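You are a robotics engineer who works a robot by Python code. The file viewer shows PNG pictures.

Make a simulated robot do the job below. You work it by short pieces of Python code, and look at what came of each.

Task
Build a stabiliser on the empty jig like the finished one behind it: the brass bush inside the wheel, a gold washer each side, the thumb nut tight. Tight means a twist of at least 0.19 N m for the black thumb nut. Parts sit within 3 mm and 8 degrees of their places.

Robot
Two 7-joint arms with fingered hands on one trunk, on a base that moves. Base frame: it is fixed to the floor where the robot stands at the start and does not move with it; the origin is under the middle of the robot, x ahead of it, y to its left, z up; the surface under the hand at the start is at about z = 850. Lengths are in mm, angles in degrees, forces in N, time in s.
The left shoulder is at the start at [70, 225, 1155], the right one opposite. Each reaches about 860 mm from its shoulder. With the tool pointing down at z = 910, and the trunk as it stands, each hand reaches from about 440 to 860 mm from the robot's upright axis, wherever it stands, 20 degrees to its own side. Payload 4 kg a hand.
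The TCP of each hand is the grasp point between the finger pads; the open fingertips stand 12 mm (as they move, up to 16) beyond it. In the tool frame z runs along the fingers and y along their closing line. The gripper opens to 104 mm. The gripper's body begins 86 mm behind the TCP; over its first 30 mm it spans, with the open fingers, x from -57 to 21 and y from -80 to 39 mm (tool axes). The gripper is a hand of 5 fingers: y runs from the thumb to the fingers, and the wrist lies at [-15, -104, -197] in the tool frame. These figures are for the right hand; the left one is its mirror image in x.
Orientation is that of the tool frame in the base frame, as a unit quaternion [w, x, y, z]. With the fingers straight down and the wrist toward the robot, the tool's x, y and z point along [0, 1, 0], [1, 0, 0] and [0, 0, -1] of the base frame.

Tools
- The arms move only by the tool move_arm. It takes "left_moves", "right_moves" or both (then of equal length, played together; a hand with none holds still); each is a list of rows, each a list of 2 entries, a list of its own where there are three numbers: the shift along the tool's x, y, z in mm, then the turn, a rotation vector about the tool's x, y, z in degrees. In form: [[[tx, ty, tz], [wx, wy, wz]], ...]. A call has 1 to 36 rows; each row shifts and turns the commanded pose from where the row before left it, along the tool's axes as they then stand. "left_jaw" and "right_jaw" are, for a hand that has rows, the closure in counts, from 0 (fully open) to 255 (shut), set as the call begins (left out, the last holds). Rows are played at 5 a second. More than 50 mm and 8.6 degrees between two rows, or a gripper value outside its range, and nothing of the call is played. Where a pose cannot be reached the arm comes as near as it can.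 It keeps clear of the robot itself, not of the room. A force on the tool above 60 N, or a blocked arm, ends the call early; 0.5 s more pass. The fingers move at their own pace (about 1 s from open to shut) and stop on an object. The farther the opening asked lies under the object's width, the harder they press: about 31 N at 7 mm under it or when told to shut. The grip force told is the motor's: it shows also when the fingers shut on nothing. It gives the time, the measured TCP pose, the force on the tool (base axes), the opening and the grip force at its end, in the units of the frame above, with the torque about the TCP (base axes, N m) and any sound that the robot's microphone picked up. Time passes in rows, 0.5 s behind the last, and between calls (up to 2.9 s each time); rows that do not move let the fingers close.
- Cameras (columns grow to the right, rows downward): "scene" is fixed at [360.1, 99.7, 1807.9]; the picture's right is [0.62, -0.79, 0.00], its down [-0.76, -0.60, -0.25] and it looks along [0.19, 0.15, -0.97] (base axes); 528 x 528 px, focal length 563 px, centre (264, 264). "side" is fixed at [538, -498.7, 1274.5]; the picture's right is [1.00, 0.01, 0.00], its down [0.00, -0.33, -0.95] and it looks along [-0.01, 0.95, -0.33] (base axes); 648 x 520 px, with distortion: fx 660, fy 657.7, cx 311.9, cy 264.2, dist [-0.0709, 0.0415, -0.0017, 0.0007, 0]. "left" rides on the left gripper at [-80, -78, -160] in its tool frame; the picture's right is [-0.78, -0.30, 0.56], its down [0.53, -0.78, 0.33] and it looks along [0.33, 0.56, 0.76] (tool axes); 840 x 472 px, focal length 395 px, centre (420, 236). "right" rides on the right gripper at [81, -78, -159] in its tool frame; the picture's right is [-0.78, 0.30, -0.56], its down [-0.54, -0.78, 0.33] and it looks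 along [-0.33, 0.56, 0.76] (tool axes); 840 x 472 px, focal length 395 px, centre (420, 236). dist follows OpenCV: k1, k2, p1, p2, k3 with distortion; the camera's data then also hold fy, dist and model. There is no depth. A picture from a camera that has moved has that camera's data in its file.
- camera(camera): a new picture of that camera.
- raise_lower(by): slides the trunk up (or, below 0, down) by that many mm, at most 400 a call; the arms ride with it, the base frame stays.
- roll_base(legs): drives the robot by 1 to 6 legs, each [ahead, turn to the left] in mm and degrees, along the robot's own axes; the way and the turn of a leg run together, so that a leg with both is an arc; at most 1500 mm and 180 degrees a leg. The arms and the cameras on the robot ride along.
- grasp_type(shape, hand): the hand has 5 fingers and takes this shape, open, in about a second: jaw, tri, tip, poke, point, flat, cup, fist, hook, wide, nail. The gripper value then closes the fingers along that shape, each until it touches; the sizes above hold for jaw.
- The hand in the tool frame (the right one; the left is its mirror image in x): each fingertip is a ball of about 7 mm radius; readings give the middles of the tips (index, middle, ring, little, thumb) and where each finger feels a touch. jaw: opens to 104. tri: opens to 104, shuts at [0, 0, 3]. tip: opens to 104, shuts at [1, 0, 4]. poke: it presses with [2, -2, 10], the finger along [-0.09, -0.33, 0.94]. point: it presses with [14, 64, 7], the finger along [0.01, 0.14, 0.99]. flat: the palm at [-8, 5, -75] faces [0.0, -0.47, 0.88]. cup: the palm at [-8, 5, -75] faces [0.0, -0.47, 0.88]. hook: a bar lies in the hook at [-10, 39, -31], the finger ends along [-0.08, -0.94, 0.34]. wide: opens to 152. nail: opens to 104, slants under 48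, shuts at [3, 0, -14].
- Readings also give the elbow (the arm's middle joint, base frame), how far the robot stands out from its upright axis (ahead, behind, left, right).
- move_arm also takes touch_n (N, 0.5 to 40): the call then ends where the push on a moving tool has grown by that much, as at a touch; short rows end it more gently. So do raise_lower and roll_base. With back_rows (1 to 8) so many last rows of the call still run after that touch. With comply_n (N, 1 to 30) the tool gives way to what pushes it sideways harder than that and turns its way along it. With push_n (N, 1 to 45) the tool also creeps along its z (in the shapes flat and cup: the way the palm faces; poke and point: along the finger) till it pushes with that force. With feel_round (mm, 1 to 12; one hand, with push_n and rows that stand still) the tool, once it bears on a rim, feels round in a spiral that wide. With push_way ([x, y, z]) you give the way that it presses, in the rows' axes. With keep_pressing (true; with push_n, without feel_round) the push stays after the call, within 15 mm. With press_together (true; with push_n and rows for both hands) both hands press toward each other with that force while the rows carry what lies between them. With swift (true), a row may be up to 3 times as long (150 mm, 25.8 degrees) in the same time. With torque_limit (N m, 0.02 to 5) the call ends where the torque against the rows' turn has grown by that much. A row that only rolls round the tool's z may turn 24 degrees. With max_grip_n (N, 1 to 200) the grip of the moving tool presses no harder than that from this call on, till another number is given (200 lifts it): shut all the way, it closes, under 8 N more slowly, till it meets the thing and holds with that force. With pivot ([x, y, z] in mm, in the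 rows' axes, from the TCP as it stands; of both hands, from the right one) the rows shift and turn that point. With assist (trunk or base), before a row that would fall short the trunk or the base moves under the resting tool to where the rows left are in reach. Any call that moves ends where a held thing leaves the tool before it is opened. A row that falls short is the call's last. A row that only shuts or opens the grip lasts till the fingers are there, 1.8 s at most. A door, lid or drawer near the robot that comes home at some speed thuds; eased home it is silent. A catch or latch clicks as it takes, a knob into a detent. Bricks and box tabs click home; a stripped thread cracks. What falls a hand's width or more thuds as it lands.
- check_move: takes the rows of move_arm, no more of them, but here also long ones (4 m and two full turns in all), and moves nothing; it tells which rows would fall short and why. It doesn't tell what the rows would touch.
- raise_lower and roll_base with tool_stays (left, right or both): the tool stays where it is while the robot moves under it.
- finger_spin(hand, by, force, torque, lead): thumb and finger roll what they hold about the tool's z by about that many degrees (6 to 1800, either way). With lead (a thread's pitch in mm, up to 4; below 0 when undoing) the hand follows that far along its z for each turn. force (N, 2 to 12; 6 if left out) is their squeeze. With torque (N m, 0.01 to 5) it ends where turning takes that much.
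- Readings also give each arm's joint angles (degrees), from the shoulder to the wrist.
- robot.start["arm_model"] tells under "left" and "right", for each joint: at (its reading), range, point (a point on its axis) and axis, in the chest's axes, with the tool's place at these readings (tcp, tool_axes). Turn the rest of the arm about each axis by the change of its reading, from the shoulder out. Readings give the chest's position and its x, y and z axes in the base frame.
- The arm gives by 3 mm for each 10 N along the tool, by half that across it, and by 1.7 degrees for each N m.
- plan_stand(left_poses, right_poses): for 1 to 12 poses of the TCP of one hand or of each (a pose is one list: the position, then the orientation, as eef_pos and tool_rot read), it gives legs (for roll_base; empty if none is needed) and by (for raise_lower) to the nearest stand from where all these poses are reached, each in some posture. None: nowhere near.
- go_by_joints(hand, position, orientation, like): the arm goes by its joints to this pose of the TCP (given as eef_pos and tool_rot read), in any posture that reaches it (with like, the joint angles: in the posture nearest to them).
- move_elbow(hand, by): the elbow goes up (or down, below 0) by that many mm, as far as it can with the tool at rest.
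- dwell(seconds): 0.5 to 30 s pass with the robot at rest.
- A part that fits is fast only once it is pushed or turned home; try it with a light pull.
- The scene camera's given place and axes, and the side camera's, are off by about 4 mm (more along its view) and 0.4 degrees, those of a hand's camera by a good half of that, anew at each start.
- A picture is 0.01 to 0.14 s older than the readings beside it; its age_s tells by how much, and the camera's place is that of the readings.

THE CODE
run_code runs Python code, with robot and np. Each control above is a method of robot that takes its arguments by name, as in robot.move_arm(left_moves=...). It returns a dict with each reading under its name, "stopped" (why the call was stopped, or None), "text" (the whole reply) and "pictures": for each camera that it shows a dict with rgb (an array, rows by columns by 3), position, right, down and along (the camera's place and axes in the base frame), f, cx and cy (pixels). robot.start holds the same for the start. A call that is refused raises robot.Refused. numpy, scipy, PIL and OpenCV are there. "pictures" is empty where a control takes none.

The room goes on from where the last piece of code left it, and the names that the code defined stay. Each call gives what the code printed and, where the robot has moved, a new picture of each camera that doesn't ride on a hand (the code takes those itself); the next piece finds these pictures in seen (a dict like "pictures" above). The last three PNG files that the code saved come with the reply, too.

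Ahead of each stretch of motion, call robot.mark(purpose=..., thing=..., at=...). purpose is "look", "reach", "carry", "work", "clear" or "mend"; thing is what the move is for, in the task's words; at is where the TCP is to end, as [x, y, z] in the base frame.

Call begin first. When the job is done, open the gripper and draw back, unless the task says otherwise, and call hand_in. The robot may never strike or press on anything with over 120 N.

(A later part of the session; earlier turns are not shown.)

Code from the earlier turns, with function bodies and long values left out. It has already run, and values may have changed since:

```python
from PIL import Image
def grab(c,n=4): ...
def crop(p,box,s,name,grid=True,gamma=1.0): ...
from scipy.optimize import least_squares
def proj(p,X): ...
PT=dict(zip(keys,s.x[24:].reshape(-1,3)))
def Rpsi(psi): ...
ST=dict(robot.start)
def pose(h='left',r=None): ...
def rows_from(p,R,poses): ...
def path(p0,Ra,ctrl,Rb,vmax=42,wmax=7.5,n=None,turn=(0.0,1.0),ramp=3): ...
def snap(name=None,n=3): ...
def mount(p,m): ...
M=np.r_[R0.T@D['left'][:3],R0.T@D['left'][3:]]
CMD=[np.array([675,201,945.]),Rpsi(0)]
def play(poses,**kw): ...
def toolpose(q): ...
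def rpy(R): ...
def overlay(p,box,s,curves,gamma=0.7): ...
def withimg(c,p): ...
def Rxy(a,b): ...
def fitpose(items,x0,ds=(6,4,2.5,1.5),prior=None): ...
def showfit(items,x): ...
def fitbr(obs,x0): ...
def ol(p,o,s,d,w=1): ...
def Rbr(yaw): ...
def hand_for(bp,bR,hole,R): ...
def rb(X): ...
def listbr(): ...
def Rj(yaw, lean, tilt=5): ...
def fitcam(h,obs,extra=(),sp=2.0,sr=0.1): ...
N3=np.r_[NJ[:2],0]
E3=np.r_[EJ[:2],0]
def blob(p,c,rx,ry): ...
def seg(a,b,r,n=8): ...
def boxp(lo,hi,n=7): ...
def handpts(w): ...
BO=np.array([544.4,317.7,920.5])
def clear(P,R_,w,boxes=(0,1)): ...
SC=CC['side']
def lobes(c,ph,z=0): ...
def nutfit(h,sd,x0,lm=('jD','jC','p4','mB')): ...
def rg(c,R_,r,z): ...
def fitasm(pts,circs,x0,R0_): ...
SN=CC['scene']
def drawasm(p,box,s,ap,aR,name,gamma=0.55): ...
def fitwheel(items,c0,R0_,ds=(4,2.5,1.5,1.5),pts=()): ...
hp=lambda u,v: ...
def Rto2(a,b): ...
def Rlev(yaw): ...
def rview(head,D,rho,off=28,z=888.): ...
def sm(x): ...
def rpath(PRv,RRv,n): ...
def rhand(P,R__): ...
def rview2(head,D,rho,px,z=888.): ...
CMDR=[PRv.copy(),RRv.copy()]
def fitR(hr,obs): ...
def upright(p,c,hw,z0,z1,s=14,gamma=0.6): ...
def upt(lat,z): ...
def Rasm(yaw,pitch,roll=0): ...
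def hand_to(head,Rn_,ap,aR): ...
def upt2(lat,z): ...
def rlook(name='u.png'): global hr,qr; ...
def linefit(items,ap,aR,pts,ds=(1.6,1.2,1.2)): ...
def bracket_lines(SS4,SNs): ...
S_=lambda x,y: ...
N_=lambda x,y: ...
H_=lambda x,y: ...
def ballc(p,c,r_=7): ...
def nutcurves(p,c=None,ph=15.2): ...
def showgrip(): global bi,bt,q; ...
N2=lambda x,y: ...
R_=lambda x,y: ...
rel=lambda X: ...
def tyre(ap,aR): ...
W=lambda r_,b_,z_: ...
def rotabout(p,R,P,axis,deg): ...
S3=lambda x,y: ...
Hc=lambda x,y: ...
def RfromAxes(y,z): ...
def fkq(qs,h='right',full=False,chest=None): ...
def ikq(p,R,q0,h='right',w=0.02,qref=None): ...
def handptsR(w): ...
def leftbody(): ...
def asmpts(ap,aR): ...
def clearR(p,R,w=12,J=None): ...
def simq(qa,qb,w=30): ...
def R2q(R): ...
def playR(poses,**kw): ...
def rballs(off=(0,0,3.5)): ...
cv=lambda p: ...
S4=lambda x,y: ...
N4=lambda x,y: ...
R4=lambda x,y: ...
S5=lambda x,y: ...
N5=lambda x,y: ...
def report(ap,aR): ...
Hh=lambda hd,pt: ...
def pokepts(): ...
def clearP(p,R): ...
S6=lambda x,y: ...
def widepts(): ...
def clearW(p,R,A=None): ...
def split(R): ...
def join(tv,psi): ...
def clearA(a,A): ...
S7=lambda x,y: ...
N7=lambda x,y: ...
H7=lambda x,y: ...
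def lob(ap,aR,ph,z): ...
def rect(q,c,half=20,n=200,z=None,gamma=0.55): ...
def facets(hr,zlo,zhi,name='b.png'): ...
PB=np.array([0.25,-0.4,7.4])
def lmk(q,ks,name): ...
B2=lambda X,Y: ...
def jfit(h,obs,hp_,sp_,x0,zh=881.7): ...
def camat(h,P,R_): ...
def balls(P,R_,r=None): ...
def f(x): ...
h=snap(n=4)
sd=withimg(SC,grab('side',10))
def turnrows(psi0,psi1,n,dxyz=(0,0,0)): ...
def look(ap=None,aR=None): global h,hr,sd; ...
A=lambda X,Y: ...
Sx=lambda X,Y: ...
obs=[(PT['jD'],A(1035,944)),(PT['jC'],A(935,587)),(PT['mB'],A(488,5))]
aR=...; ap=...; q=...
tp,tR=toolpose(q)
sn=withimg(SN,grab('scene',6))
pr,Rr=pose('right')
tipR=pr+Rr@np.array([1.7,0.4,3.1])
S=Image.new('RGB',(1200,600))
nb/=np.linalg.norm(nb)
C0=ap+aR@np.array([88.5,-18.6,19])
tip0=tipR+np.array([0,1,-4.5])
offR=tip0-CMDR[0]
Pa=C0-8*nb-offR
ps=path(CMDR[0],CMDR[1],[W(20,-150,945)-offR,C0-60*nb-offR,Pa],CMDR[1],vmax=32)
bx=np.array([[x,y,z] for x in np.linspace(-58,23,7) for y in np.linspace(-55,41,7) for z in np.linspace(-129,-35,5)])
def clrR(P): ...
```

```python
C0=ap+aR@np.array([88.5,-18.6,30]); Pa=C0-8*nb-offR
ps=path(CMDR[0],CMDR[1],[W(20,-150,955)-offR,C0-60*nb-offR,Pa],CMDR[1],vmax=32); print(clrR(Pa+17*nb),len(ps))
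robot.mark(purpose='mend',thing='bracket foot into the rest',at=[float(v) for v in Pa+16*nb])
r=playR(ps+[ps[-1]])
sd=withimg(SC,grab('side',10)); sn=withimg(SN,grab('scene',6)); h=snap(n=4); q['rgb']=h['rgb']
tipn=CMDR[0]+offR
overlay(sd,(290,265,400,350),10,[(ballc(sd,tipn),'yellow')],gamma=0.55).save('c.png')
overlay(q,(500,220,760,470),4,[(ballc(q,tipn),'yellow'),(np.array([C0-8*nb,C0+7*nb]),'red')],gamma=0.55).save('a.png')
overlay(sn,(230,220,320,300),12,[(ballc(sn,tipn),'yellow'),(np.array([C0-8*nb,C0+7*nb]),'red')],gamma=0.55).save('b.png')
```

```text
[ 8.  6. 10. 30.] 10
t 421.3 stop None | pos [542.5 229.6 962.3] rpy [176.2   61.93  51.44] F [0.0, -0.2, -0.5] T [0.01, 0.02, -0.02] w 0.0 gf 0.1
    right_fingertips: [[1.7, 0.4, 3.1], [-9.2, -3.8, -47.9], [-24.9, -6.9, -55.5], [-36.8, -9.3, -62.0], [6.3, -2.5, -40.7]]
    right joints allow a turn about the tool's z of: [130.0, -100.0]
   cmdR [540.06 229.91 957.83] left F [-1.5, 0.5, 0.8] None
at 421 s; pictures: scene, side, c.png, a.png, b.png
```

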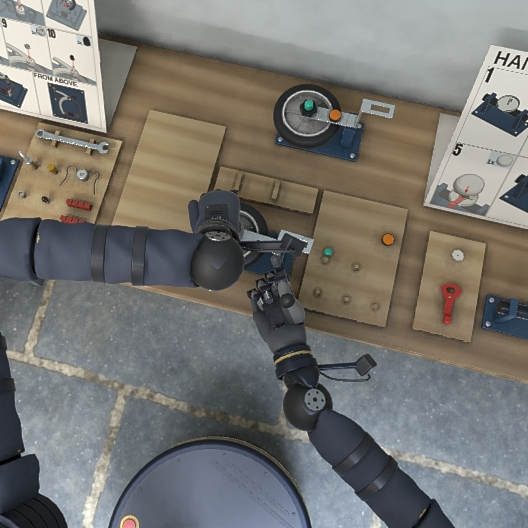

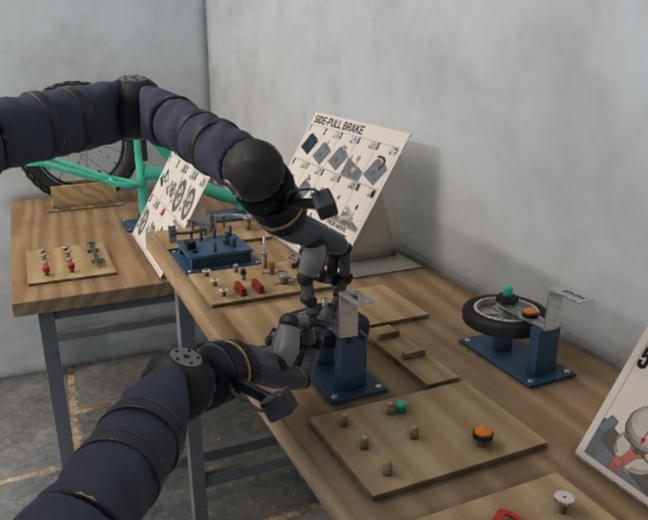

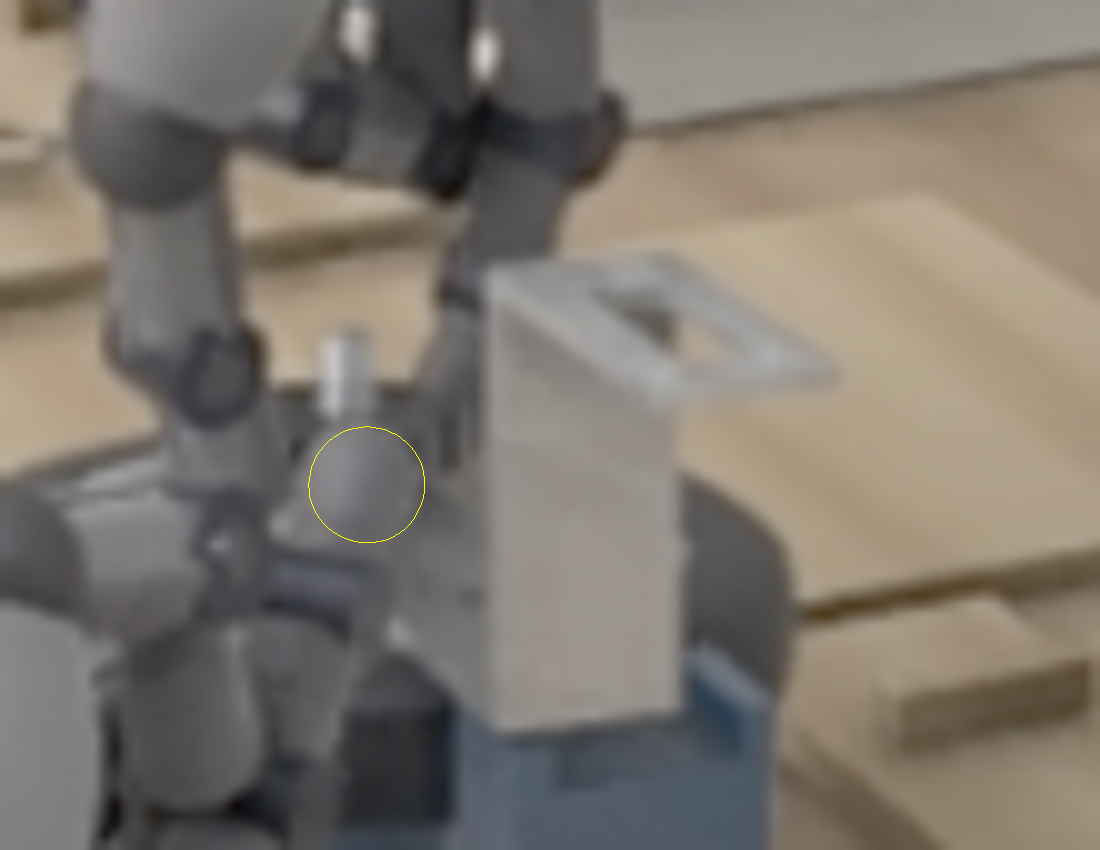

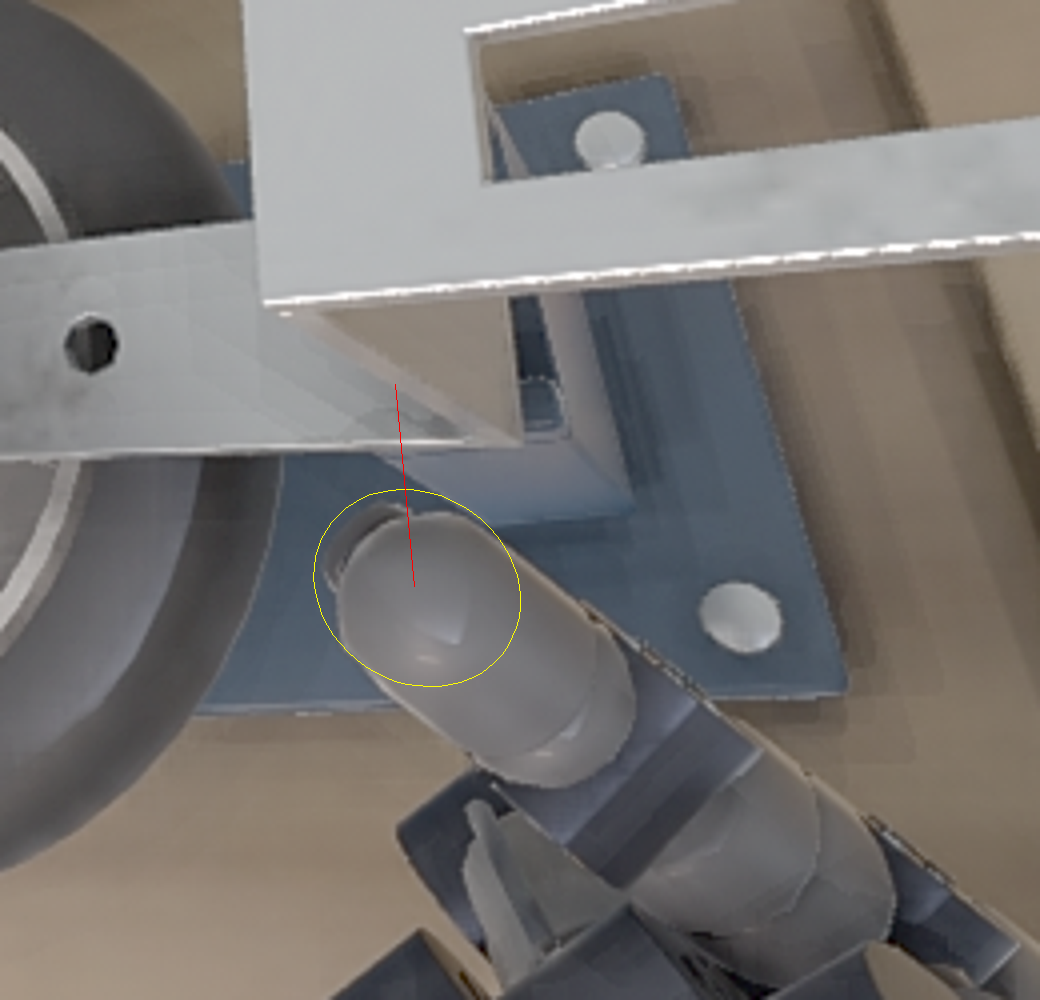

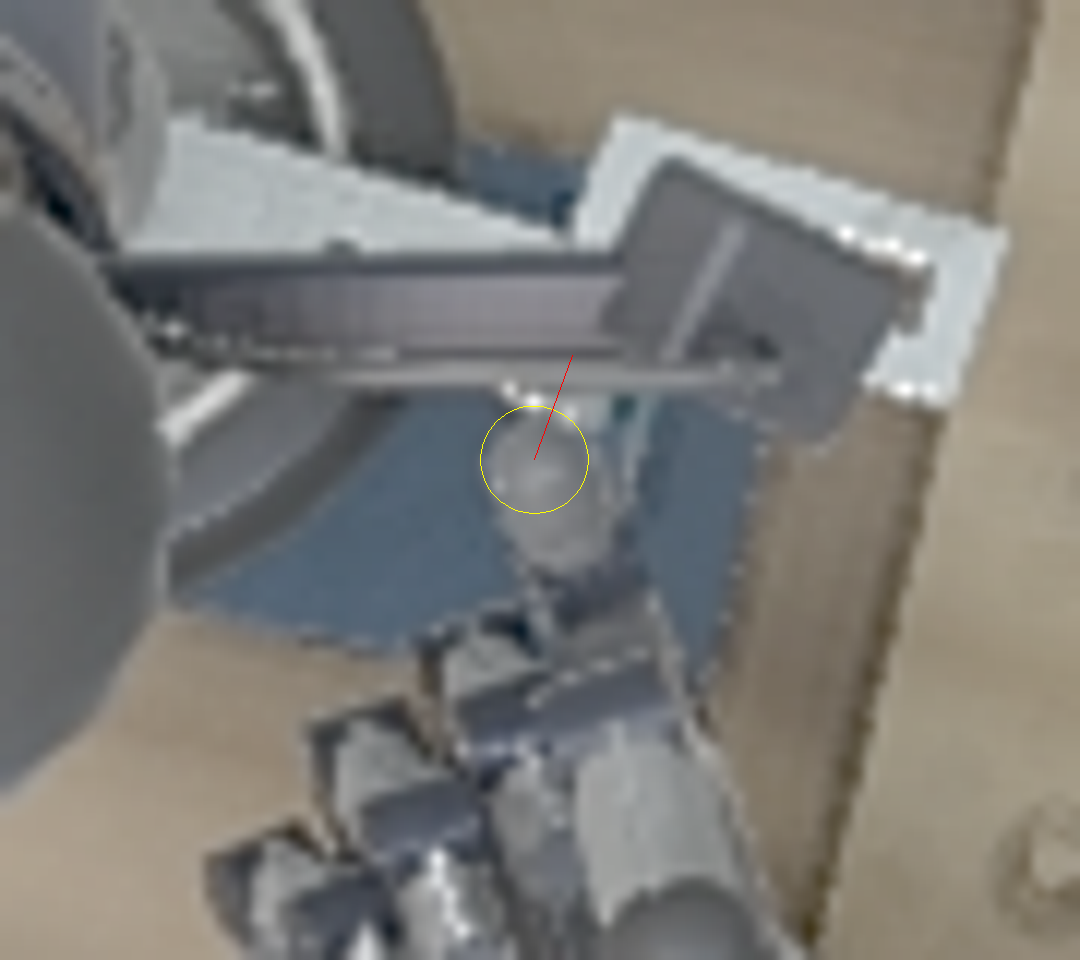

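```python
P0=CMDR[0].copy()
ps=[(P0+d_*nb-min(d_/8,1)*0.8*E3,CMDR[1]) for d_ in (4,8,10,12,14,15.5,16.2,16.2,16.2)]
r=playR(ps,touch_n=5); print(r['left_ft_torque'])
sd=withimg(SC,grab('side',10)); h=snap(n=4); q['rgb']=h['rgb']
ears=[np.array([W(70,s*13.4,923.7),W(87.5,s*13.4,923.7),W(87.5,s*13.4,917.4)]) for s in(-1,1)]
overlay(sd,(290,265,400,350),10,[(e,'red') for e in ears],gamma=0.55).save('c.png')
overlay(q,(380,180,760,470),3,[(e,'red') for e in ears],gamma=0.55).save('a.png')
```

```text
t 423.3 stop None | pos [557.2 236.1 963.2] rpy [176.2   61.93  51.44] F [-0.8, 0.4, 1.2] T [0.0, 0.0, 0.01] w 0.0 gf 0.1
    right_mean force: [-0.52, 0.01, 0.05]
    right_fingertips: [[1.5, -1.1, 3.0], [-9.2, -3.8, -47.9], [-24.9, -6.9, -55.5], [-36.8, -9.3, -62.0], [6.0, -4.3, -41.7]]
    right joints allow a turn about the tool's z of: [120.0, -90.0]
   cmdR [555.06 235.85 957.83] left F [-1.3, 0.0, 1.7] [-0.81, 0.42, 1.96]
[-0.08, 0.11, 0.05]
at 424 s; pictures: scene, side, c.png, a.png
```

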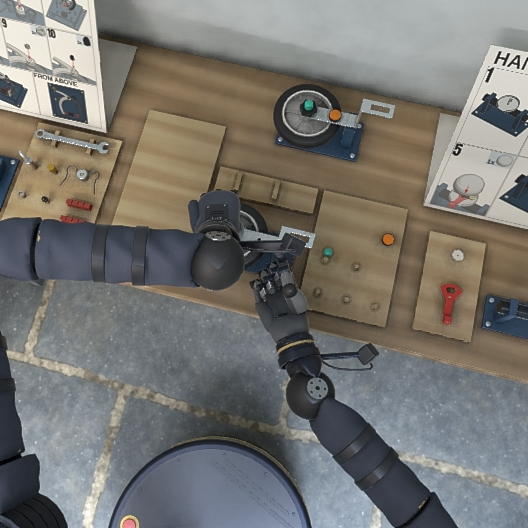

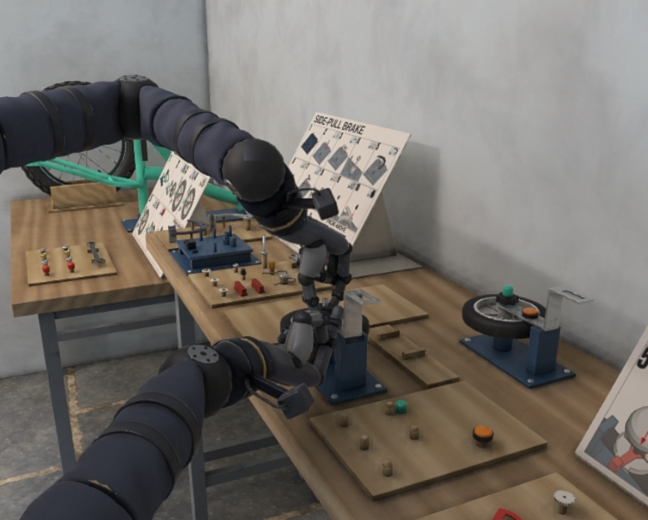

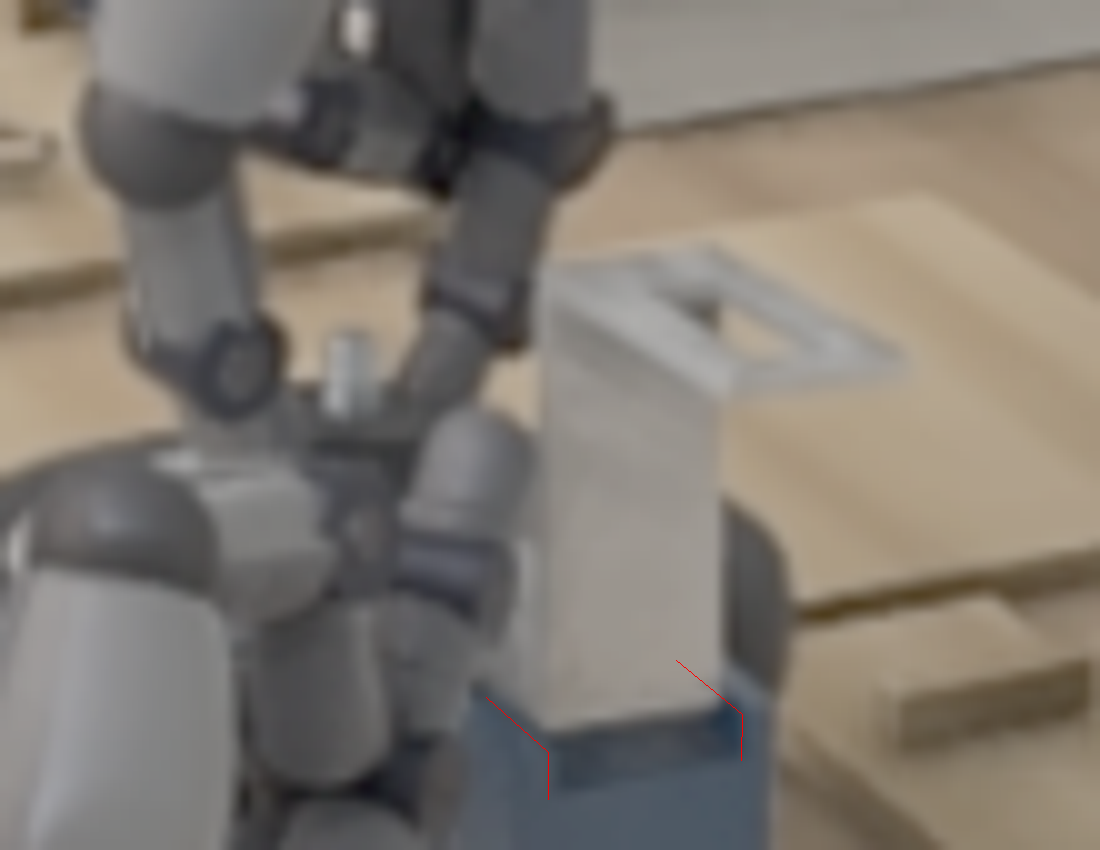

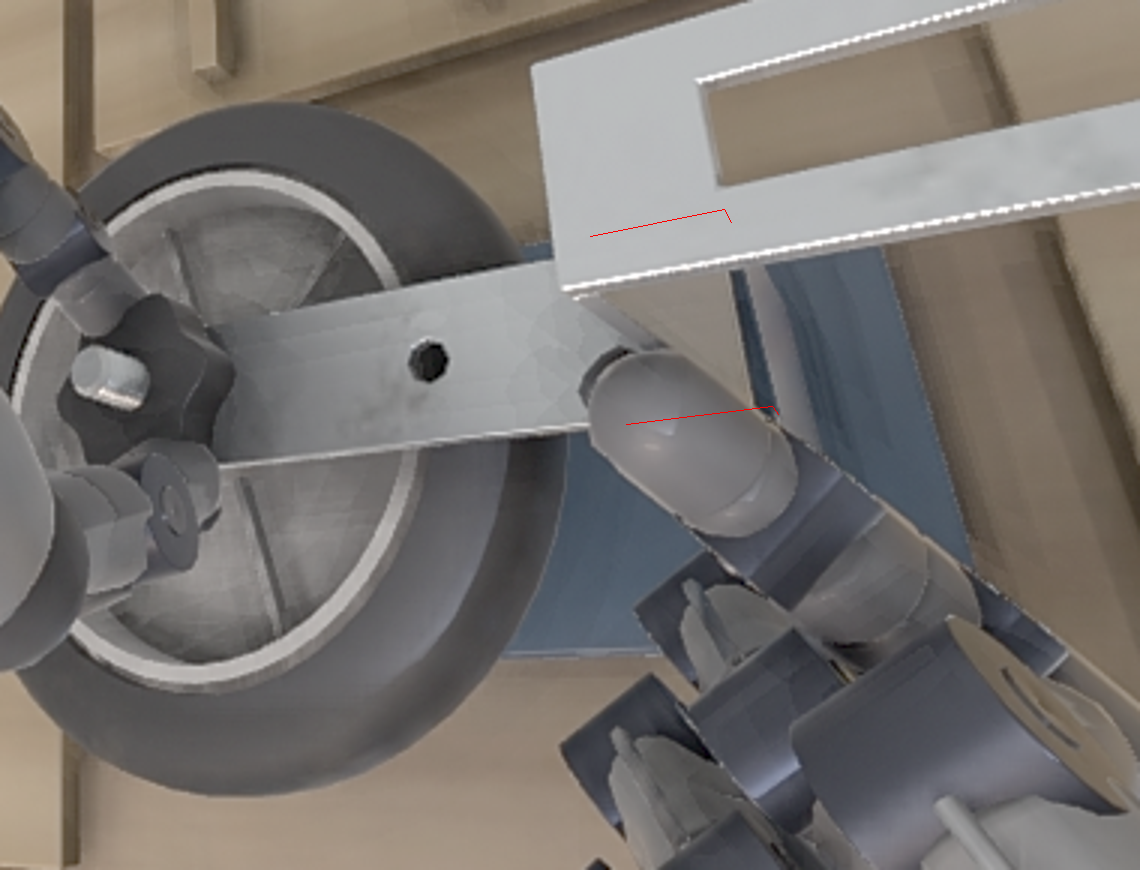

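```python
ps=[(CMDR[0]+d_*nb,CMDR[1]) for d_ in (1.0,1.9,1.9,1.9)]
r=playR(ps,touch_n=5)
P0=CMD[0].copy(); dv=4.4*E3-0.6*N3
ps=[(P0+dv*f_,CMD[1]) for f_ in (0.15,0.35,0.6,0.85,1,1,1)]
r=play(ps,touch_n=5)
sd=withimg(SC,grab('side',10)); h=snap(n=4); q['rgb']=h['rgb']
overlay(sd,(290,265,400,350),10,[(e,'red') for e in ears],gamma=0.55).save('c.png')
crop(h,(340,160,760,470),3,'a.png',gamma=0.55)
```

```text
t 424.6 stop None | pos [560.3 235.6 963.3] rpy [176.2   61.93  51.44] F [0.8, 0.3, 0.4] T [-0.03, -0.01, 0.02] w 0.0 gf 0.1
    right_mean force: [-0.38, 0.2, 0.05]
    right_fingertips: [[1.5, -1.1, 3.0], [-9.2, -3.8, -47.9], [-24.9, -6.9, -55.5], [-36.8, -9.3, -62.0], [6.2, -2.7, -40.7]]
    right joints allow a turn about the tool's z of: [110.0, -90.0]
   cmdR [556.86 236.46 957.83] left F [0.6, -2.3, 0.6] [0.48, -1.52, 0.99]
t 426.2 stop None | pos [545.9 319.3 934.3] rpy [ 0.06  0.15 44.46] F [-1.6, 2.8, 1.1] T [0.02, -0.03, 0.02] w 20.6 gf 13.8
    left_mean force: [-0.85, 1.62, 0.89]
    left_fingertips: [[-0.5, 16.1, 4.0], [7.5, -3.0, -58.6], [24.7, -4.6, -65.5], [37.3, -5.6, -70.8], [0.2, -18.0, 2.9]]
    left_touch: [[0.2, 15.2, 2.8], -, -, -, [-0.2, -15.8, 3.0]]
    left joints allow a turn about the tool's z of: [240.0, -90.0]
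   cmd [544.91 318.25 934.65] fk [545.84 318.18 934.74]
at 426 s; pictures: scene, side, c.png, a.png
```

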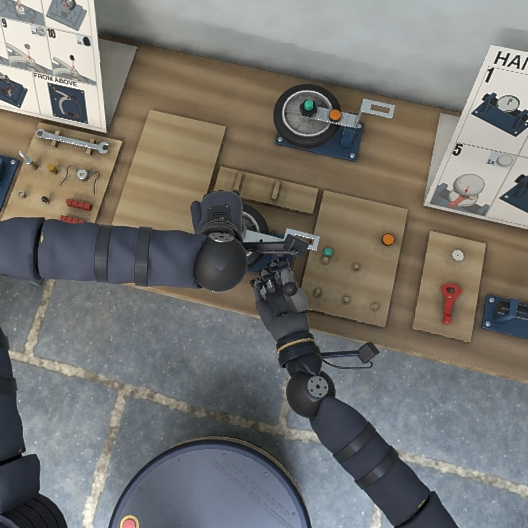

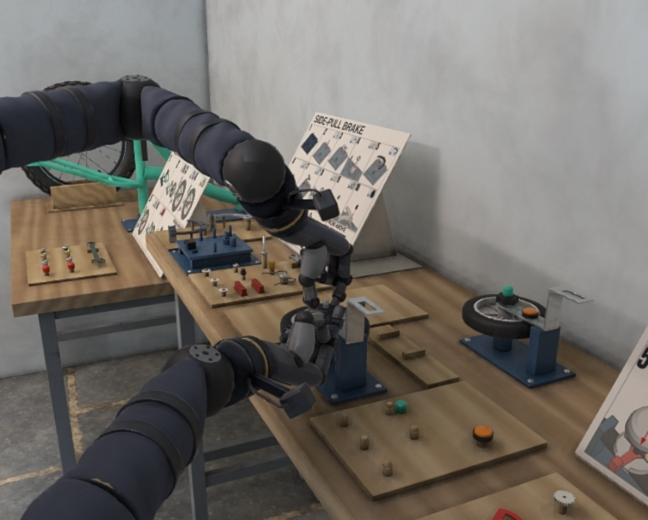

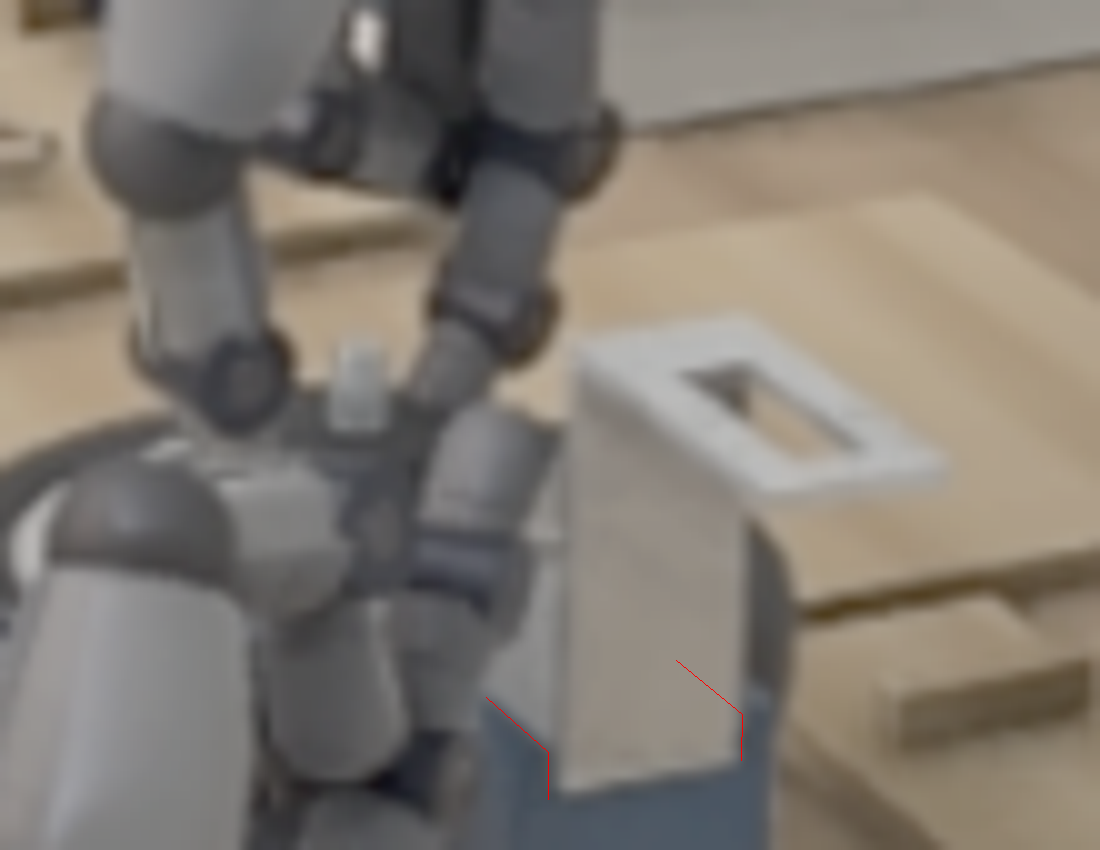

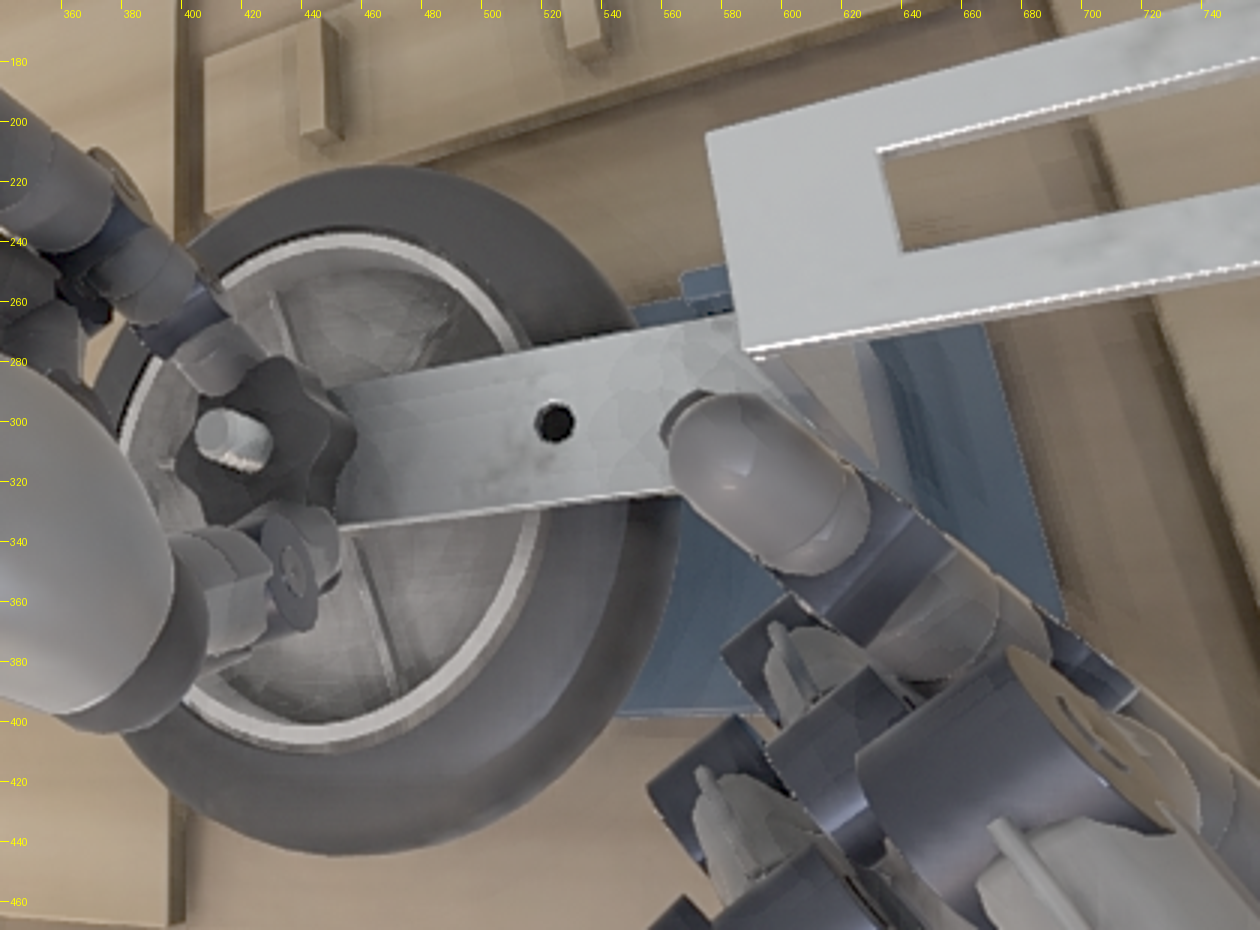

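```python
aR=Rasm(-65.4,0,0); ap=BO.copy()
Pn=tp+np.array([1.6,-3.9,0.3]); Rm=toolpose(mount(h,M))[1]
def f(x):
    qq=camat(h,Pn+x,Rm); return np.r_[x/np.array([1,1,.5]),(proj(qq,ap+aR@[0,0,22.1])-[340+217/3-.5,160+432/3-.5])/0.3,(proj(qq,ap+aR@[48,0,0])-[340+554/3-.5,160+423/3-.5])/0.5]
s=least_squares(f,np.zeros(3)); print(s.x,s.fun); Pn=Pn+s.x; qq=camat(h,Pn,Rm)
bl=balls(Pn,Rm); nutc=ap+np.array([0,0,7.3]); print([np.round(b_-nutc,1) for b_ in bl])
overlay(qq,(375,255,475,375),8,[(lob(ap,aR,-52,11.4),'cyan'),(lob(ap,aR,-52,3.4),'blue'),(rg(ap,aR,3.4,22.1),'red')]+[(ballc(qq,b_),'yellow') for b_ in bl],gamma=0.4).save('b.png')
crop(h,(375,255,475,375),8,'a.png',gamma=0.4)
hr=grab('right',6); Image.fromarray(hr['rgb']).resize((1260,708),Image.BICUBIC).save('c.png')
print(ST['text'][:700])
```

```text
[-1.72 -0.31  0.93] [-1.72 -0.31  1.85 -1.75  2.93  2.26 -4.59]
[array([12. , 11.4, -0.4]), array([-12.9, -11.9,   0.8])]
t: 426.2
left_eef_pos: [545.9, 319.3, 934.3]
left_tool_rot: [-0.001, 0.387, 0.922, -0.001]
left_force: [-1.6, 2.8, 1.1]
left_mean force: [-0.85, 1.62, 0.89]
left_ft_torque: [0.02, -0.03, 0.02]
left_grip_width: 20.6
left_grip_force: 13.8
left_shape: tip
left_fingertips: [[-0.5, 16.1, 4.0], [7.5, -3.0, -58.6], [24.7, -4.6, -65.5], [37.3, -5.6, -70.8], [0.2, -18.0, 2.9]]
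left_touch: [[0.2, 15.2, 2.8], -, -, -, [-0.2, -15.8, 3.0]]
left_joint angles: [99.3, 56.8, -106.2, 111.5, 55.2, -87.2, 102.4]
left_elbow: [263.6, 490.6, 1183.0]
right_eef_pos: [560.1, 236.1, 962.4]
right_tool_rot: [0.815, -0.495, 0.143, -0.267]
right_force: [-0.5, -0.5, 0.5]
right_mean force: [-0.37, -0.09, 0.24]
right_ft_torq
at 426 s; pictures: b.png, a.png, c.png
```

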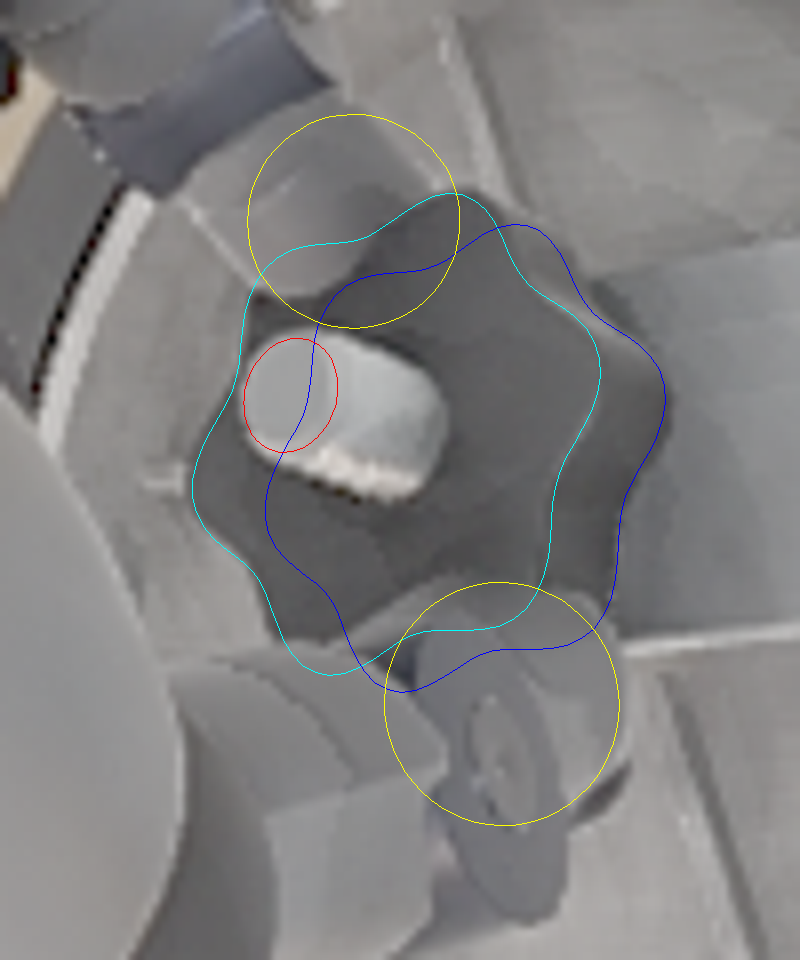

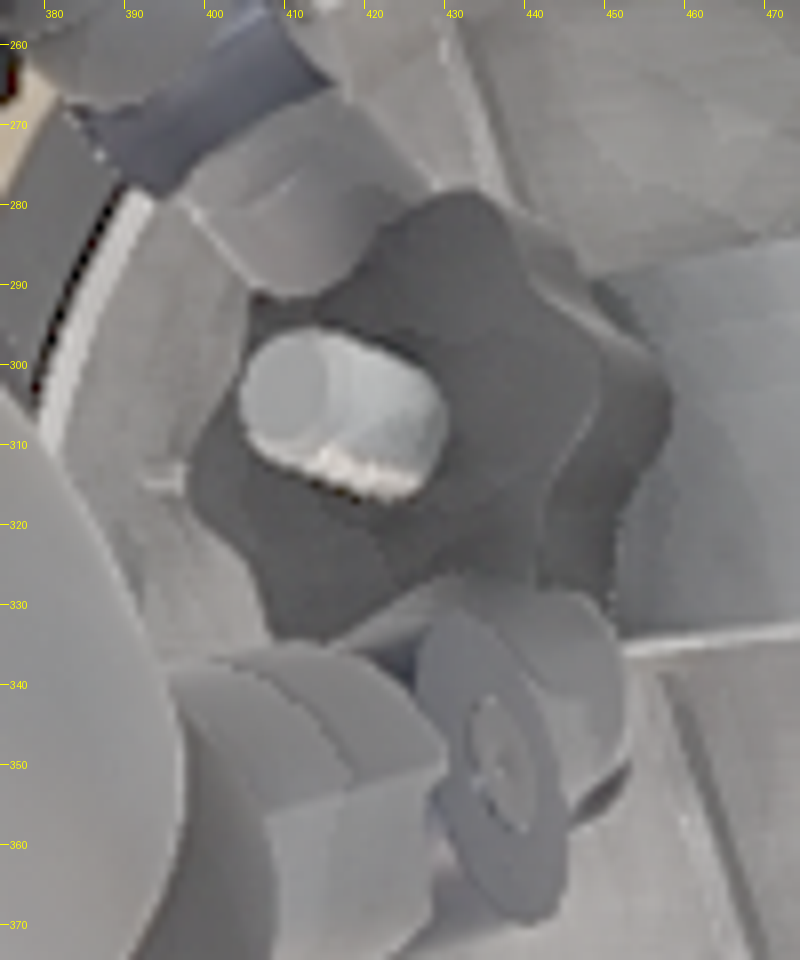

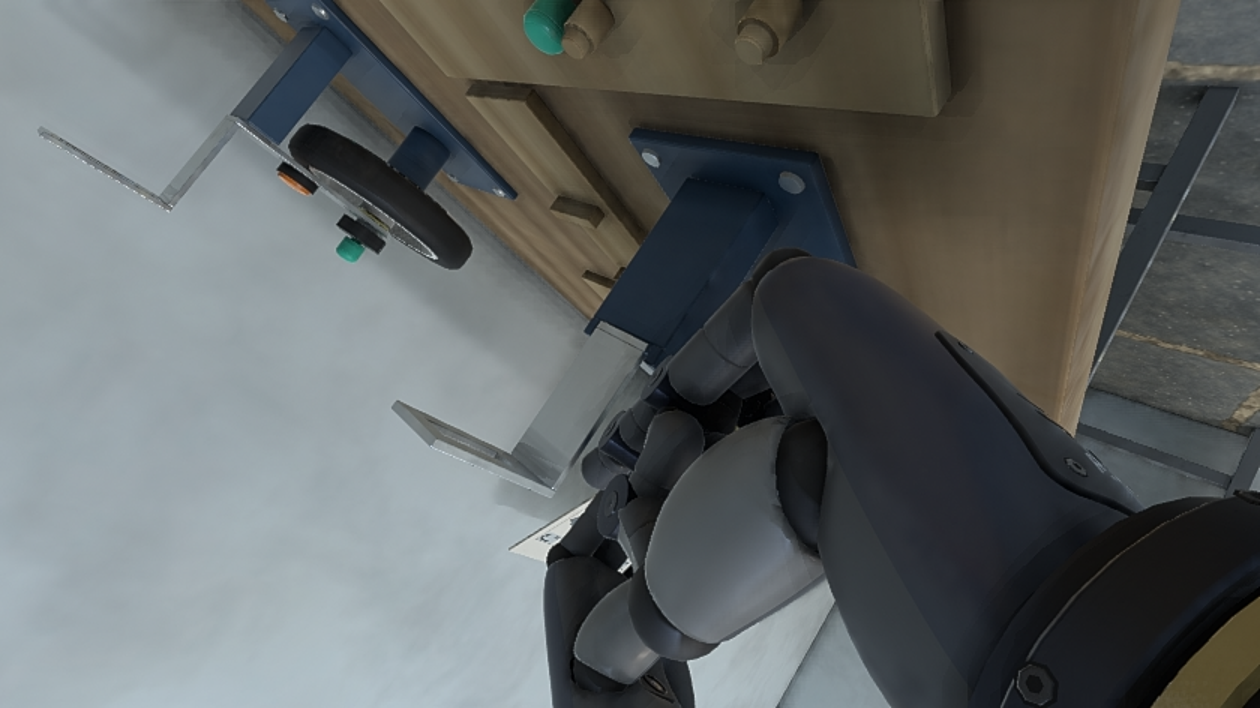

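```python
PL=np.array([372.3,324.46,888.63])
ps=path(CMDR[0],CMDR[1],[C0-60*nb-offR,W(20,-150,955)-offR,PL],CMDR[1],vmax=34); print(len(ps),[clrR(p_).min() for p_,_ in ps])
robot.mark(purpose='clear',thing='bracket',at=[float(v) for v in PL])
r=playR(ps+[ps[-1]]); print(r['left_grip_width'],r['left_grip_force'],r['left_fingertips'],r['left_ft_torque'])
look()
```

```text
10 [np.float64(9.0), np.float64(19.0), np.float64(31.0), np.float64(41.0), np.float64(47.0), np.float64(50.0), np.float64(53.0), np.float64(56.0), np.float64(56.0), np.float64(56.0)]
t 428.6 stop None | pos [374.8 325.9 892.8] rpy [176.15  61.81  51.29] F [0.0, 0.1, 0.1] T [0.02, 0.02, -0.01] w 0.0 gf 0.1
    right_fingertips: [[1.5, -1.1, 3.0], [-9.2, -3.8, -47.9], [-24.9, -6.9, -55.5], [-36.8, -9.3, -62.0], [6.2, -2.7, -40.7]]
    right joints allow a turn about the tool's z of: [100.0, -10.0]
   cmdR [372.3  324.46 888.63] left F [-1.0, 1.7, -0.3] None
20.6 14.4 [[-0.5, 16.1, 4.0], [7.5, -3.0, -58.6], [24.7, -4.6, -65.5], [37.3, -5.6, -70.8], [0.2, -18.0, 2.9]] [0.01, -0.02, 0.03]
at 429 s; pictures: scene, side, a.png, b.png, c.png
```

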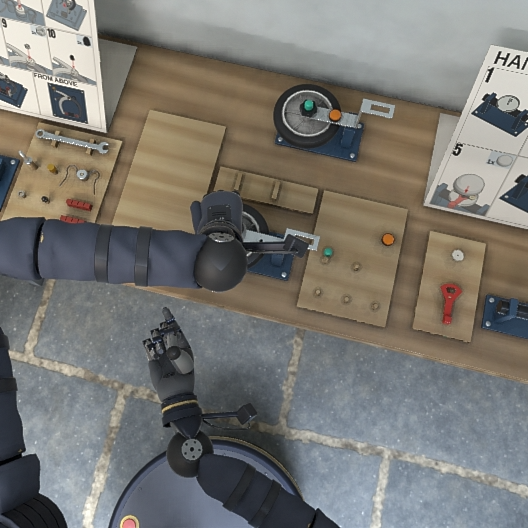

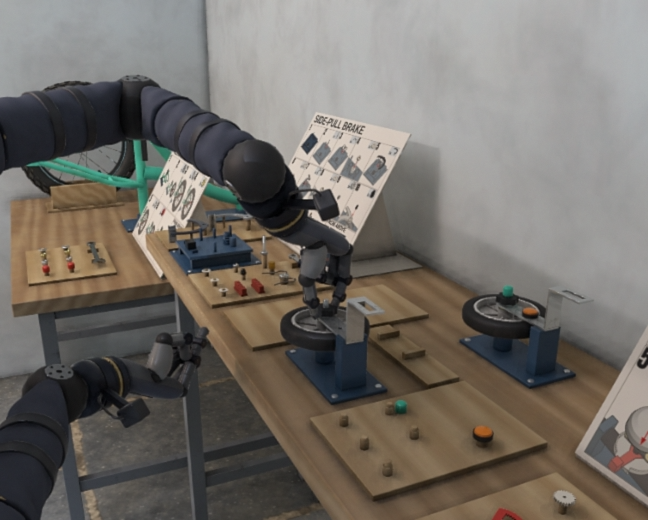

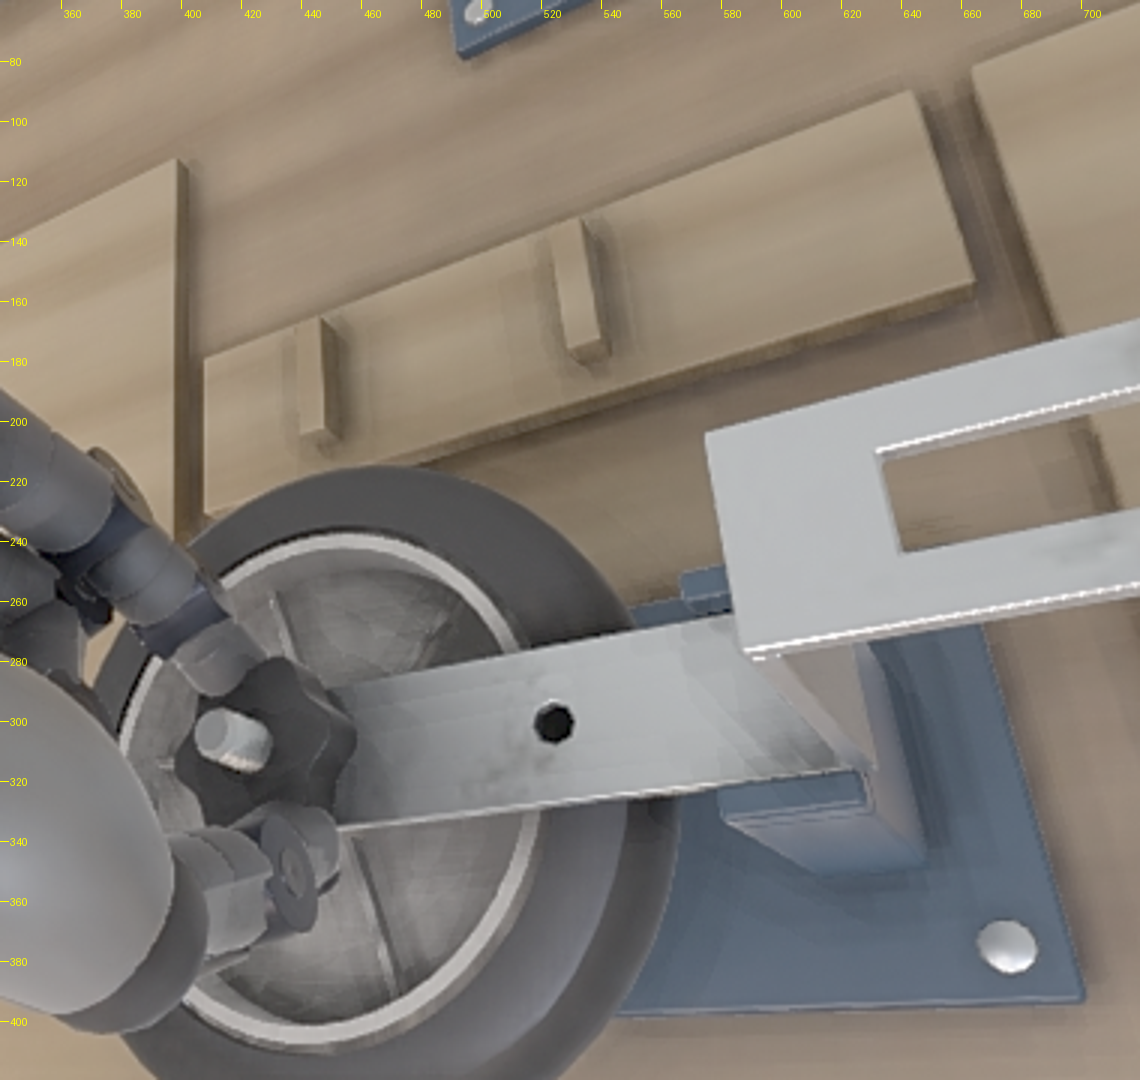

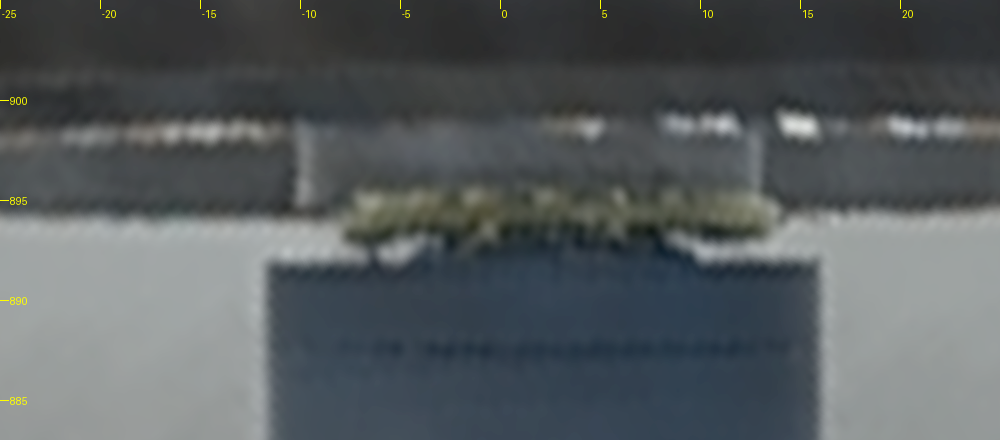

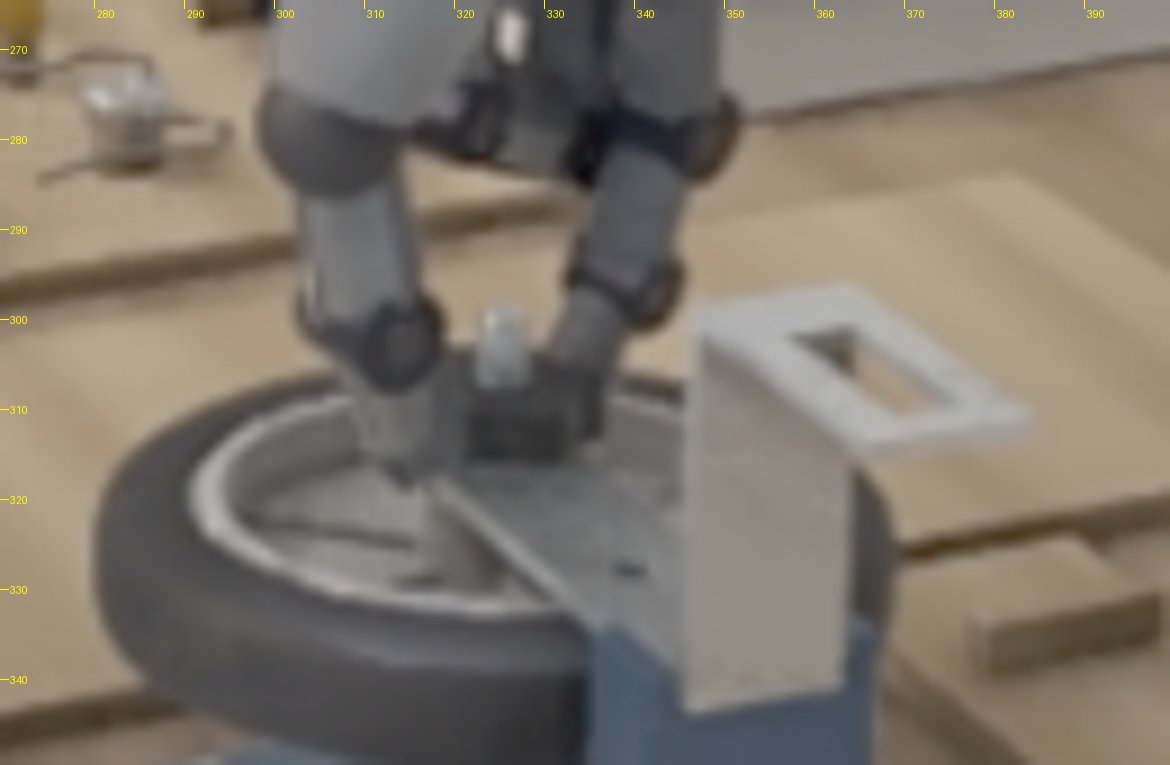

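```python
robot.mark(purpose='work',thing='black thumb nut',at=[float(v) for v in CMD[0]])
ps=turnrows(44.5,41.5,2,-0.4*E3+np.array([0,0,-0.9]))
c=ps[-1][0]+ps[-1][1]@PB
ps+=[(c-Rpsi(a_)@PB,Rpsi(a_)) for a_ in np.linspace(41.5,20.5,8)[1:]]
r=play(ps+[ps[-1]]*2,torque_limit=0.13)
look()
```

```text
t 432.1 stop None | pos [545.9 320.  934.5] rpy [ 0.19  0.13 20.78] F [-0.7, 2.8, 3.4] T [0.03, 0.01, 0.13] w 20.0 gf 14.4
    left_mean force: [-1.29, 2.38, 2.33]
    left_fingertips: [[-0.5, 16.1, 4.0], [7.5, -3.0, -58.6], [24.7, -4.6, -65.5], [37.3, -5.6, -70.8], [-2.0, -17.8, 2.7]]
    left_touch: [[0.3, 14.4, 4.3], -, -, -, [-1.1, -15.6, 3.1]]
    left joints allow a turn about the tool's z of: [220.0, -120.0]
   cmd [544.75 318.42 933.75] fk [546.72 318.87 934.72]
at 432 s; pictures: scene, side, a.png, b.png, c.png
```

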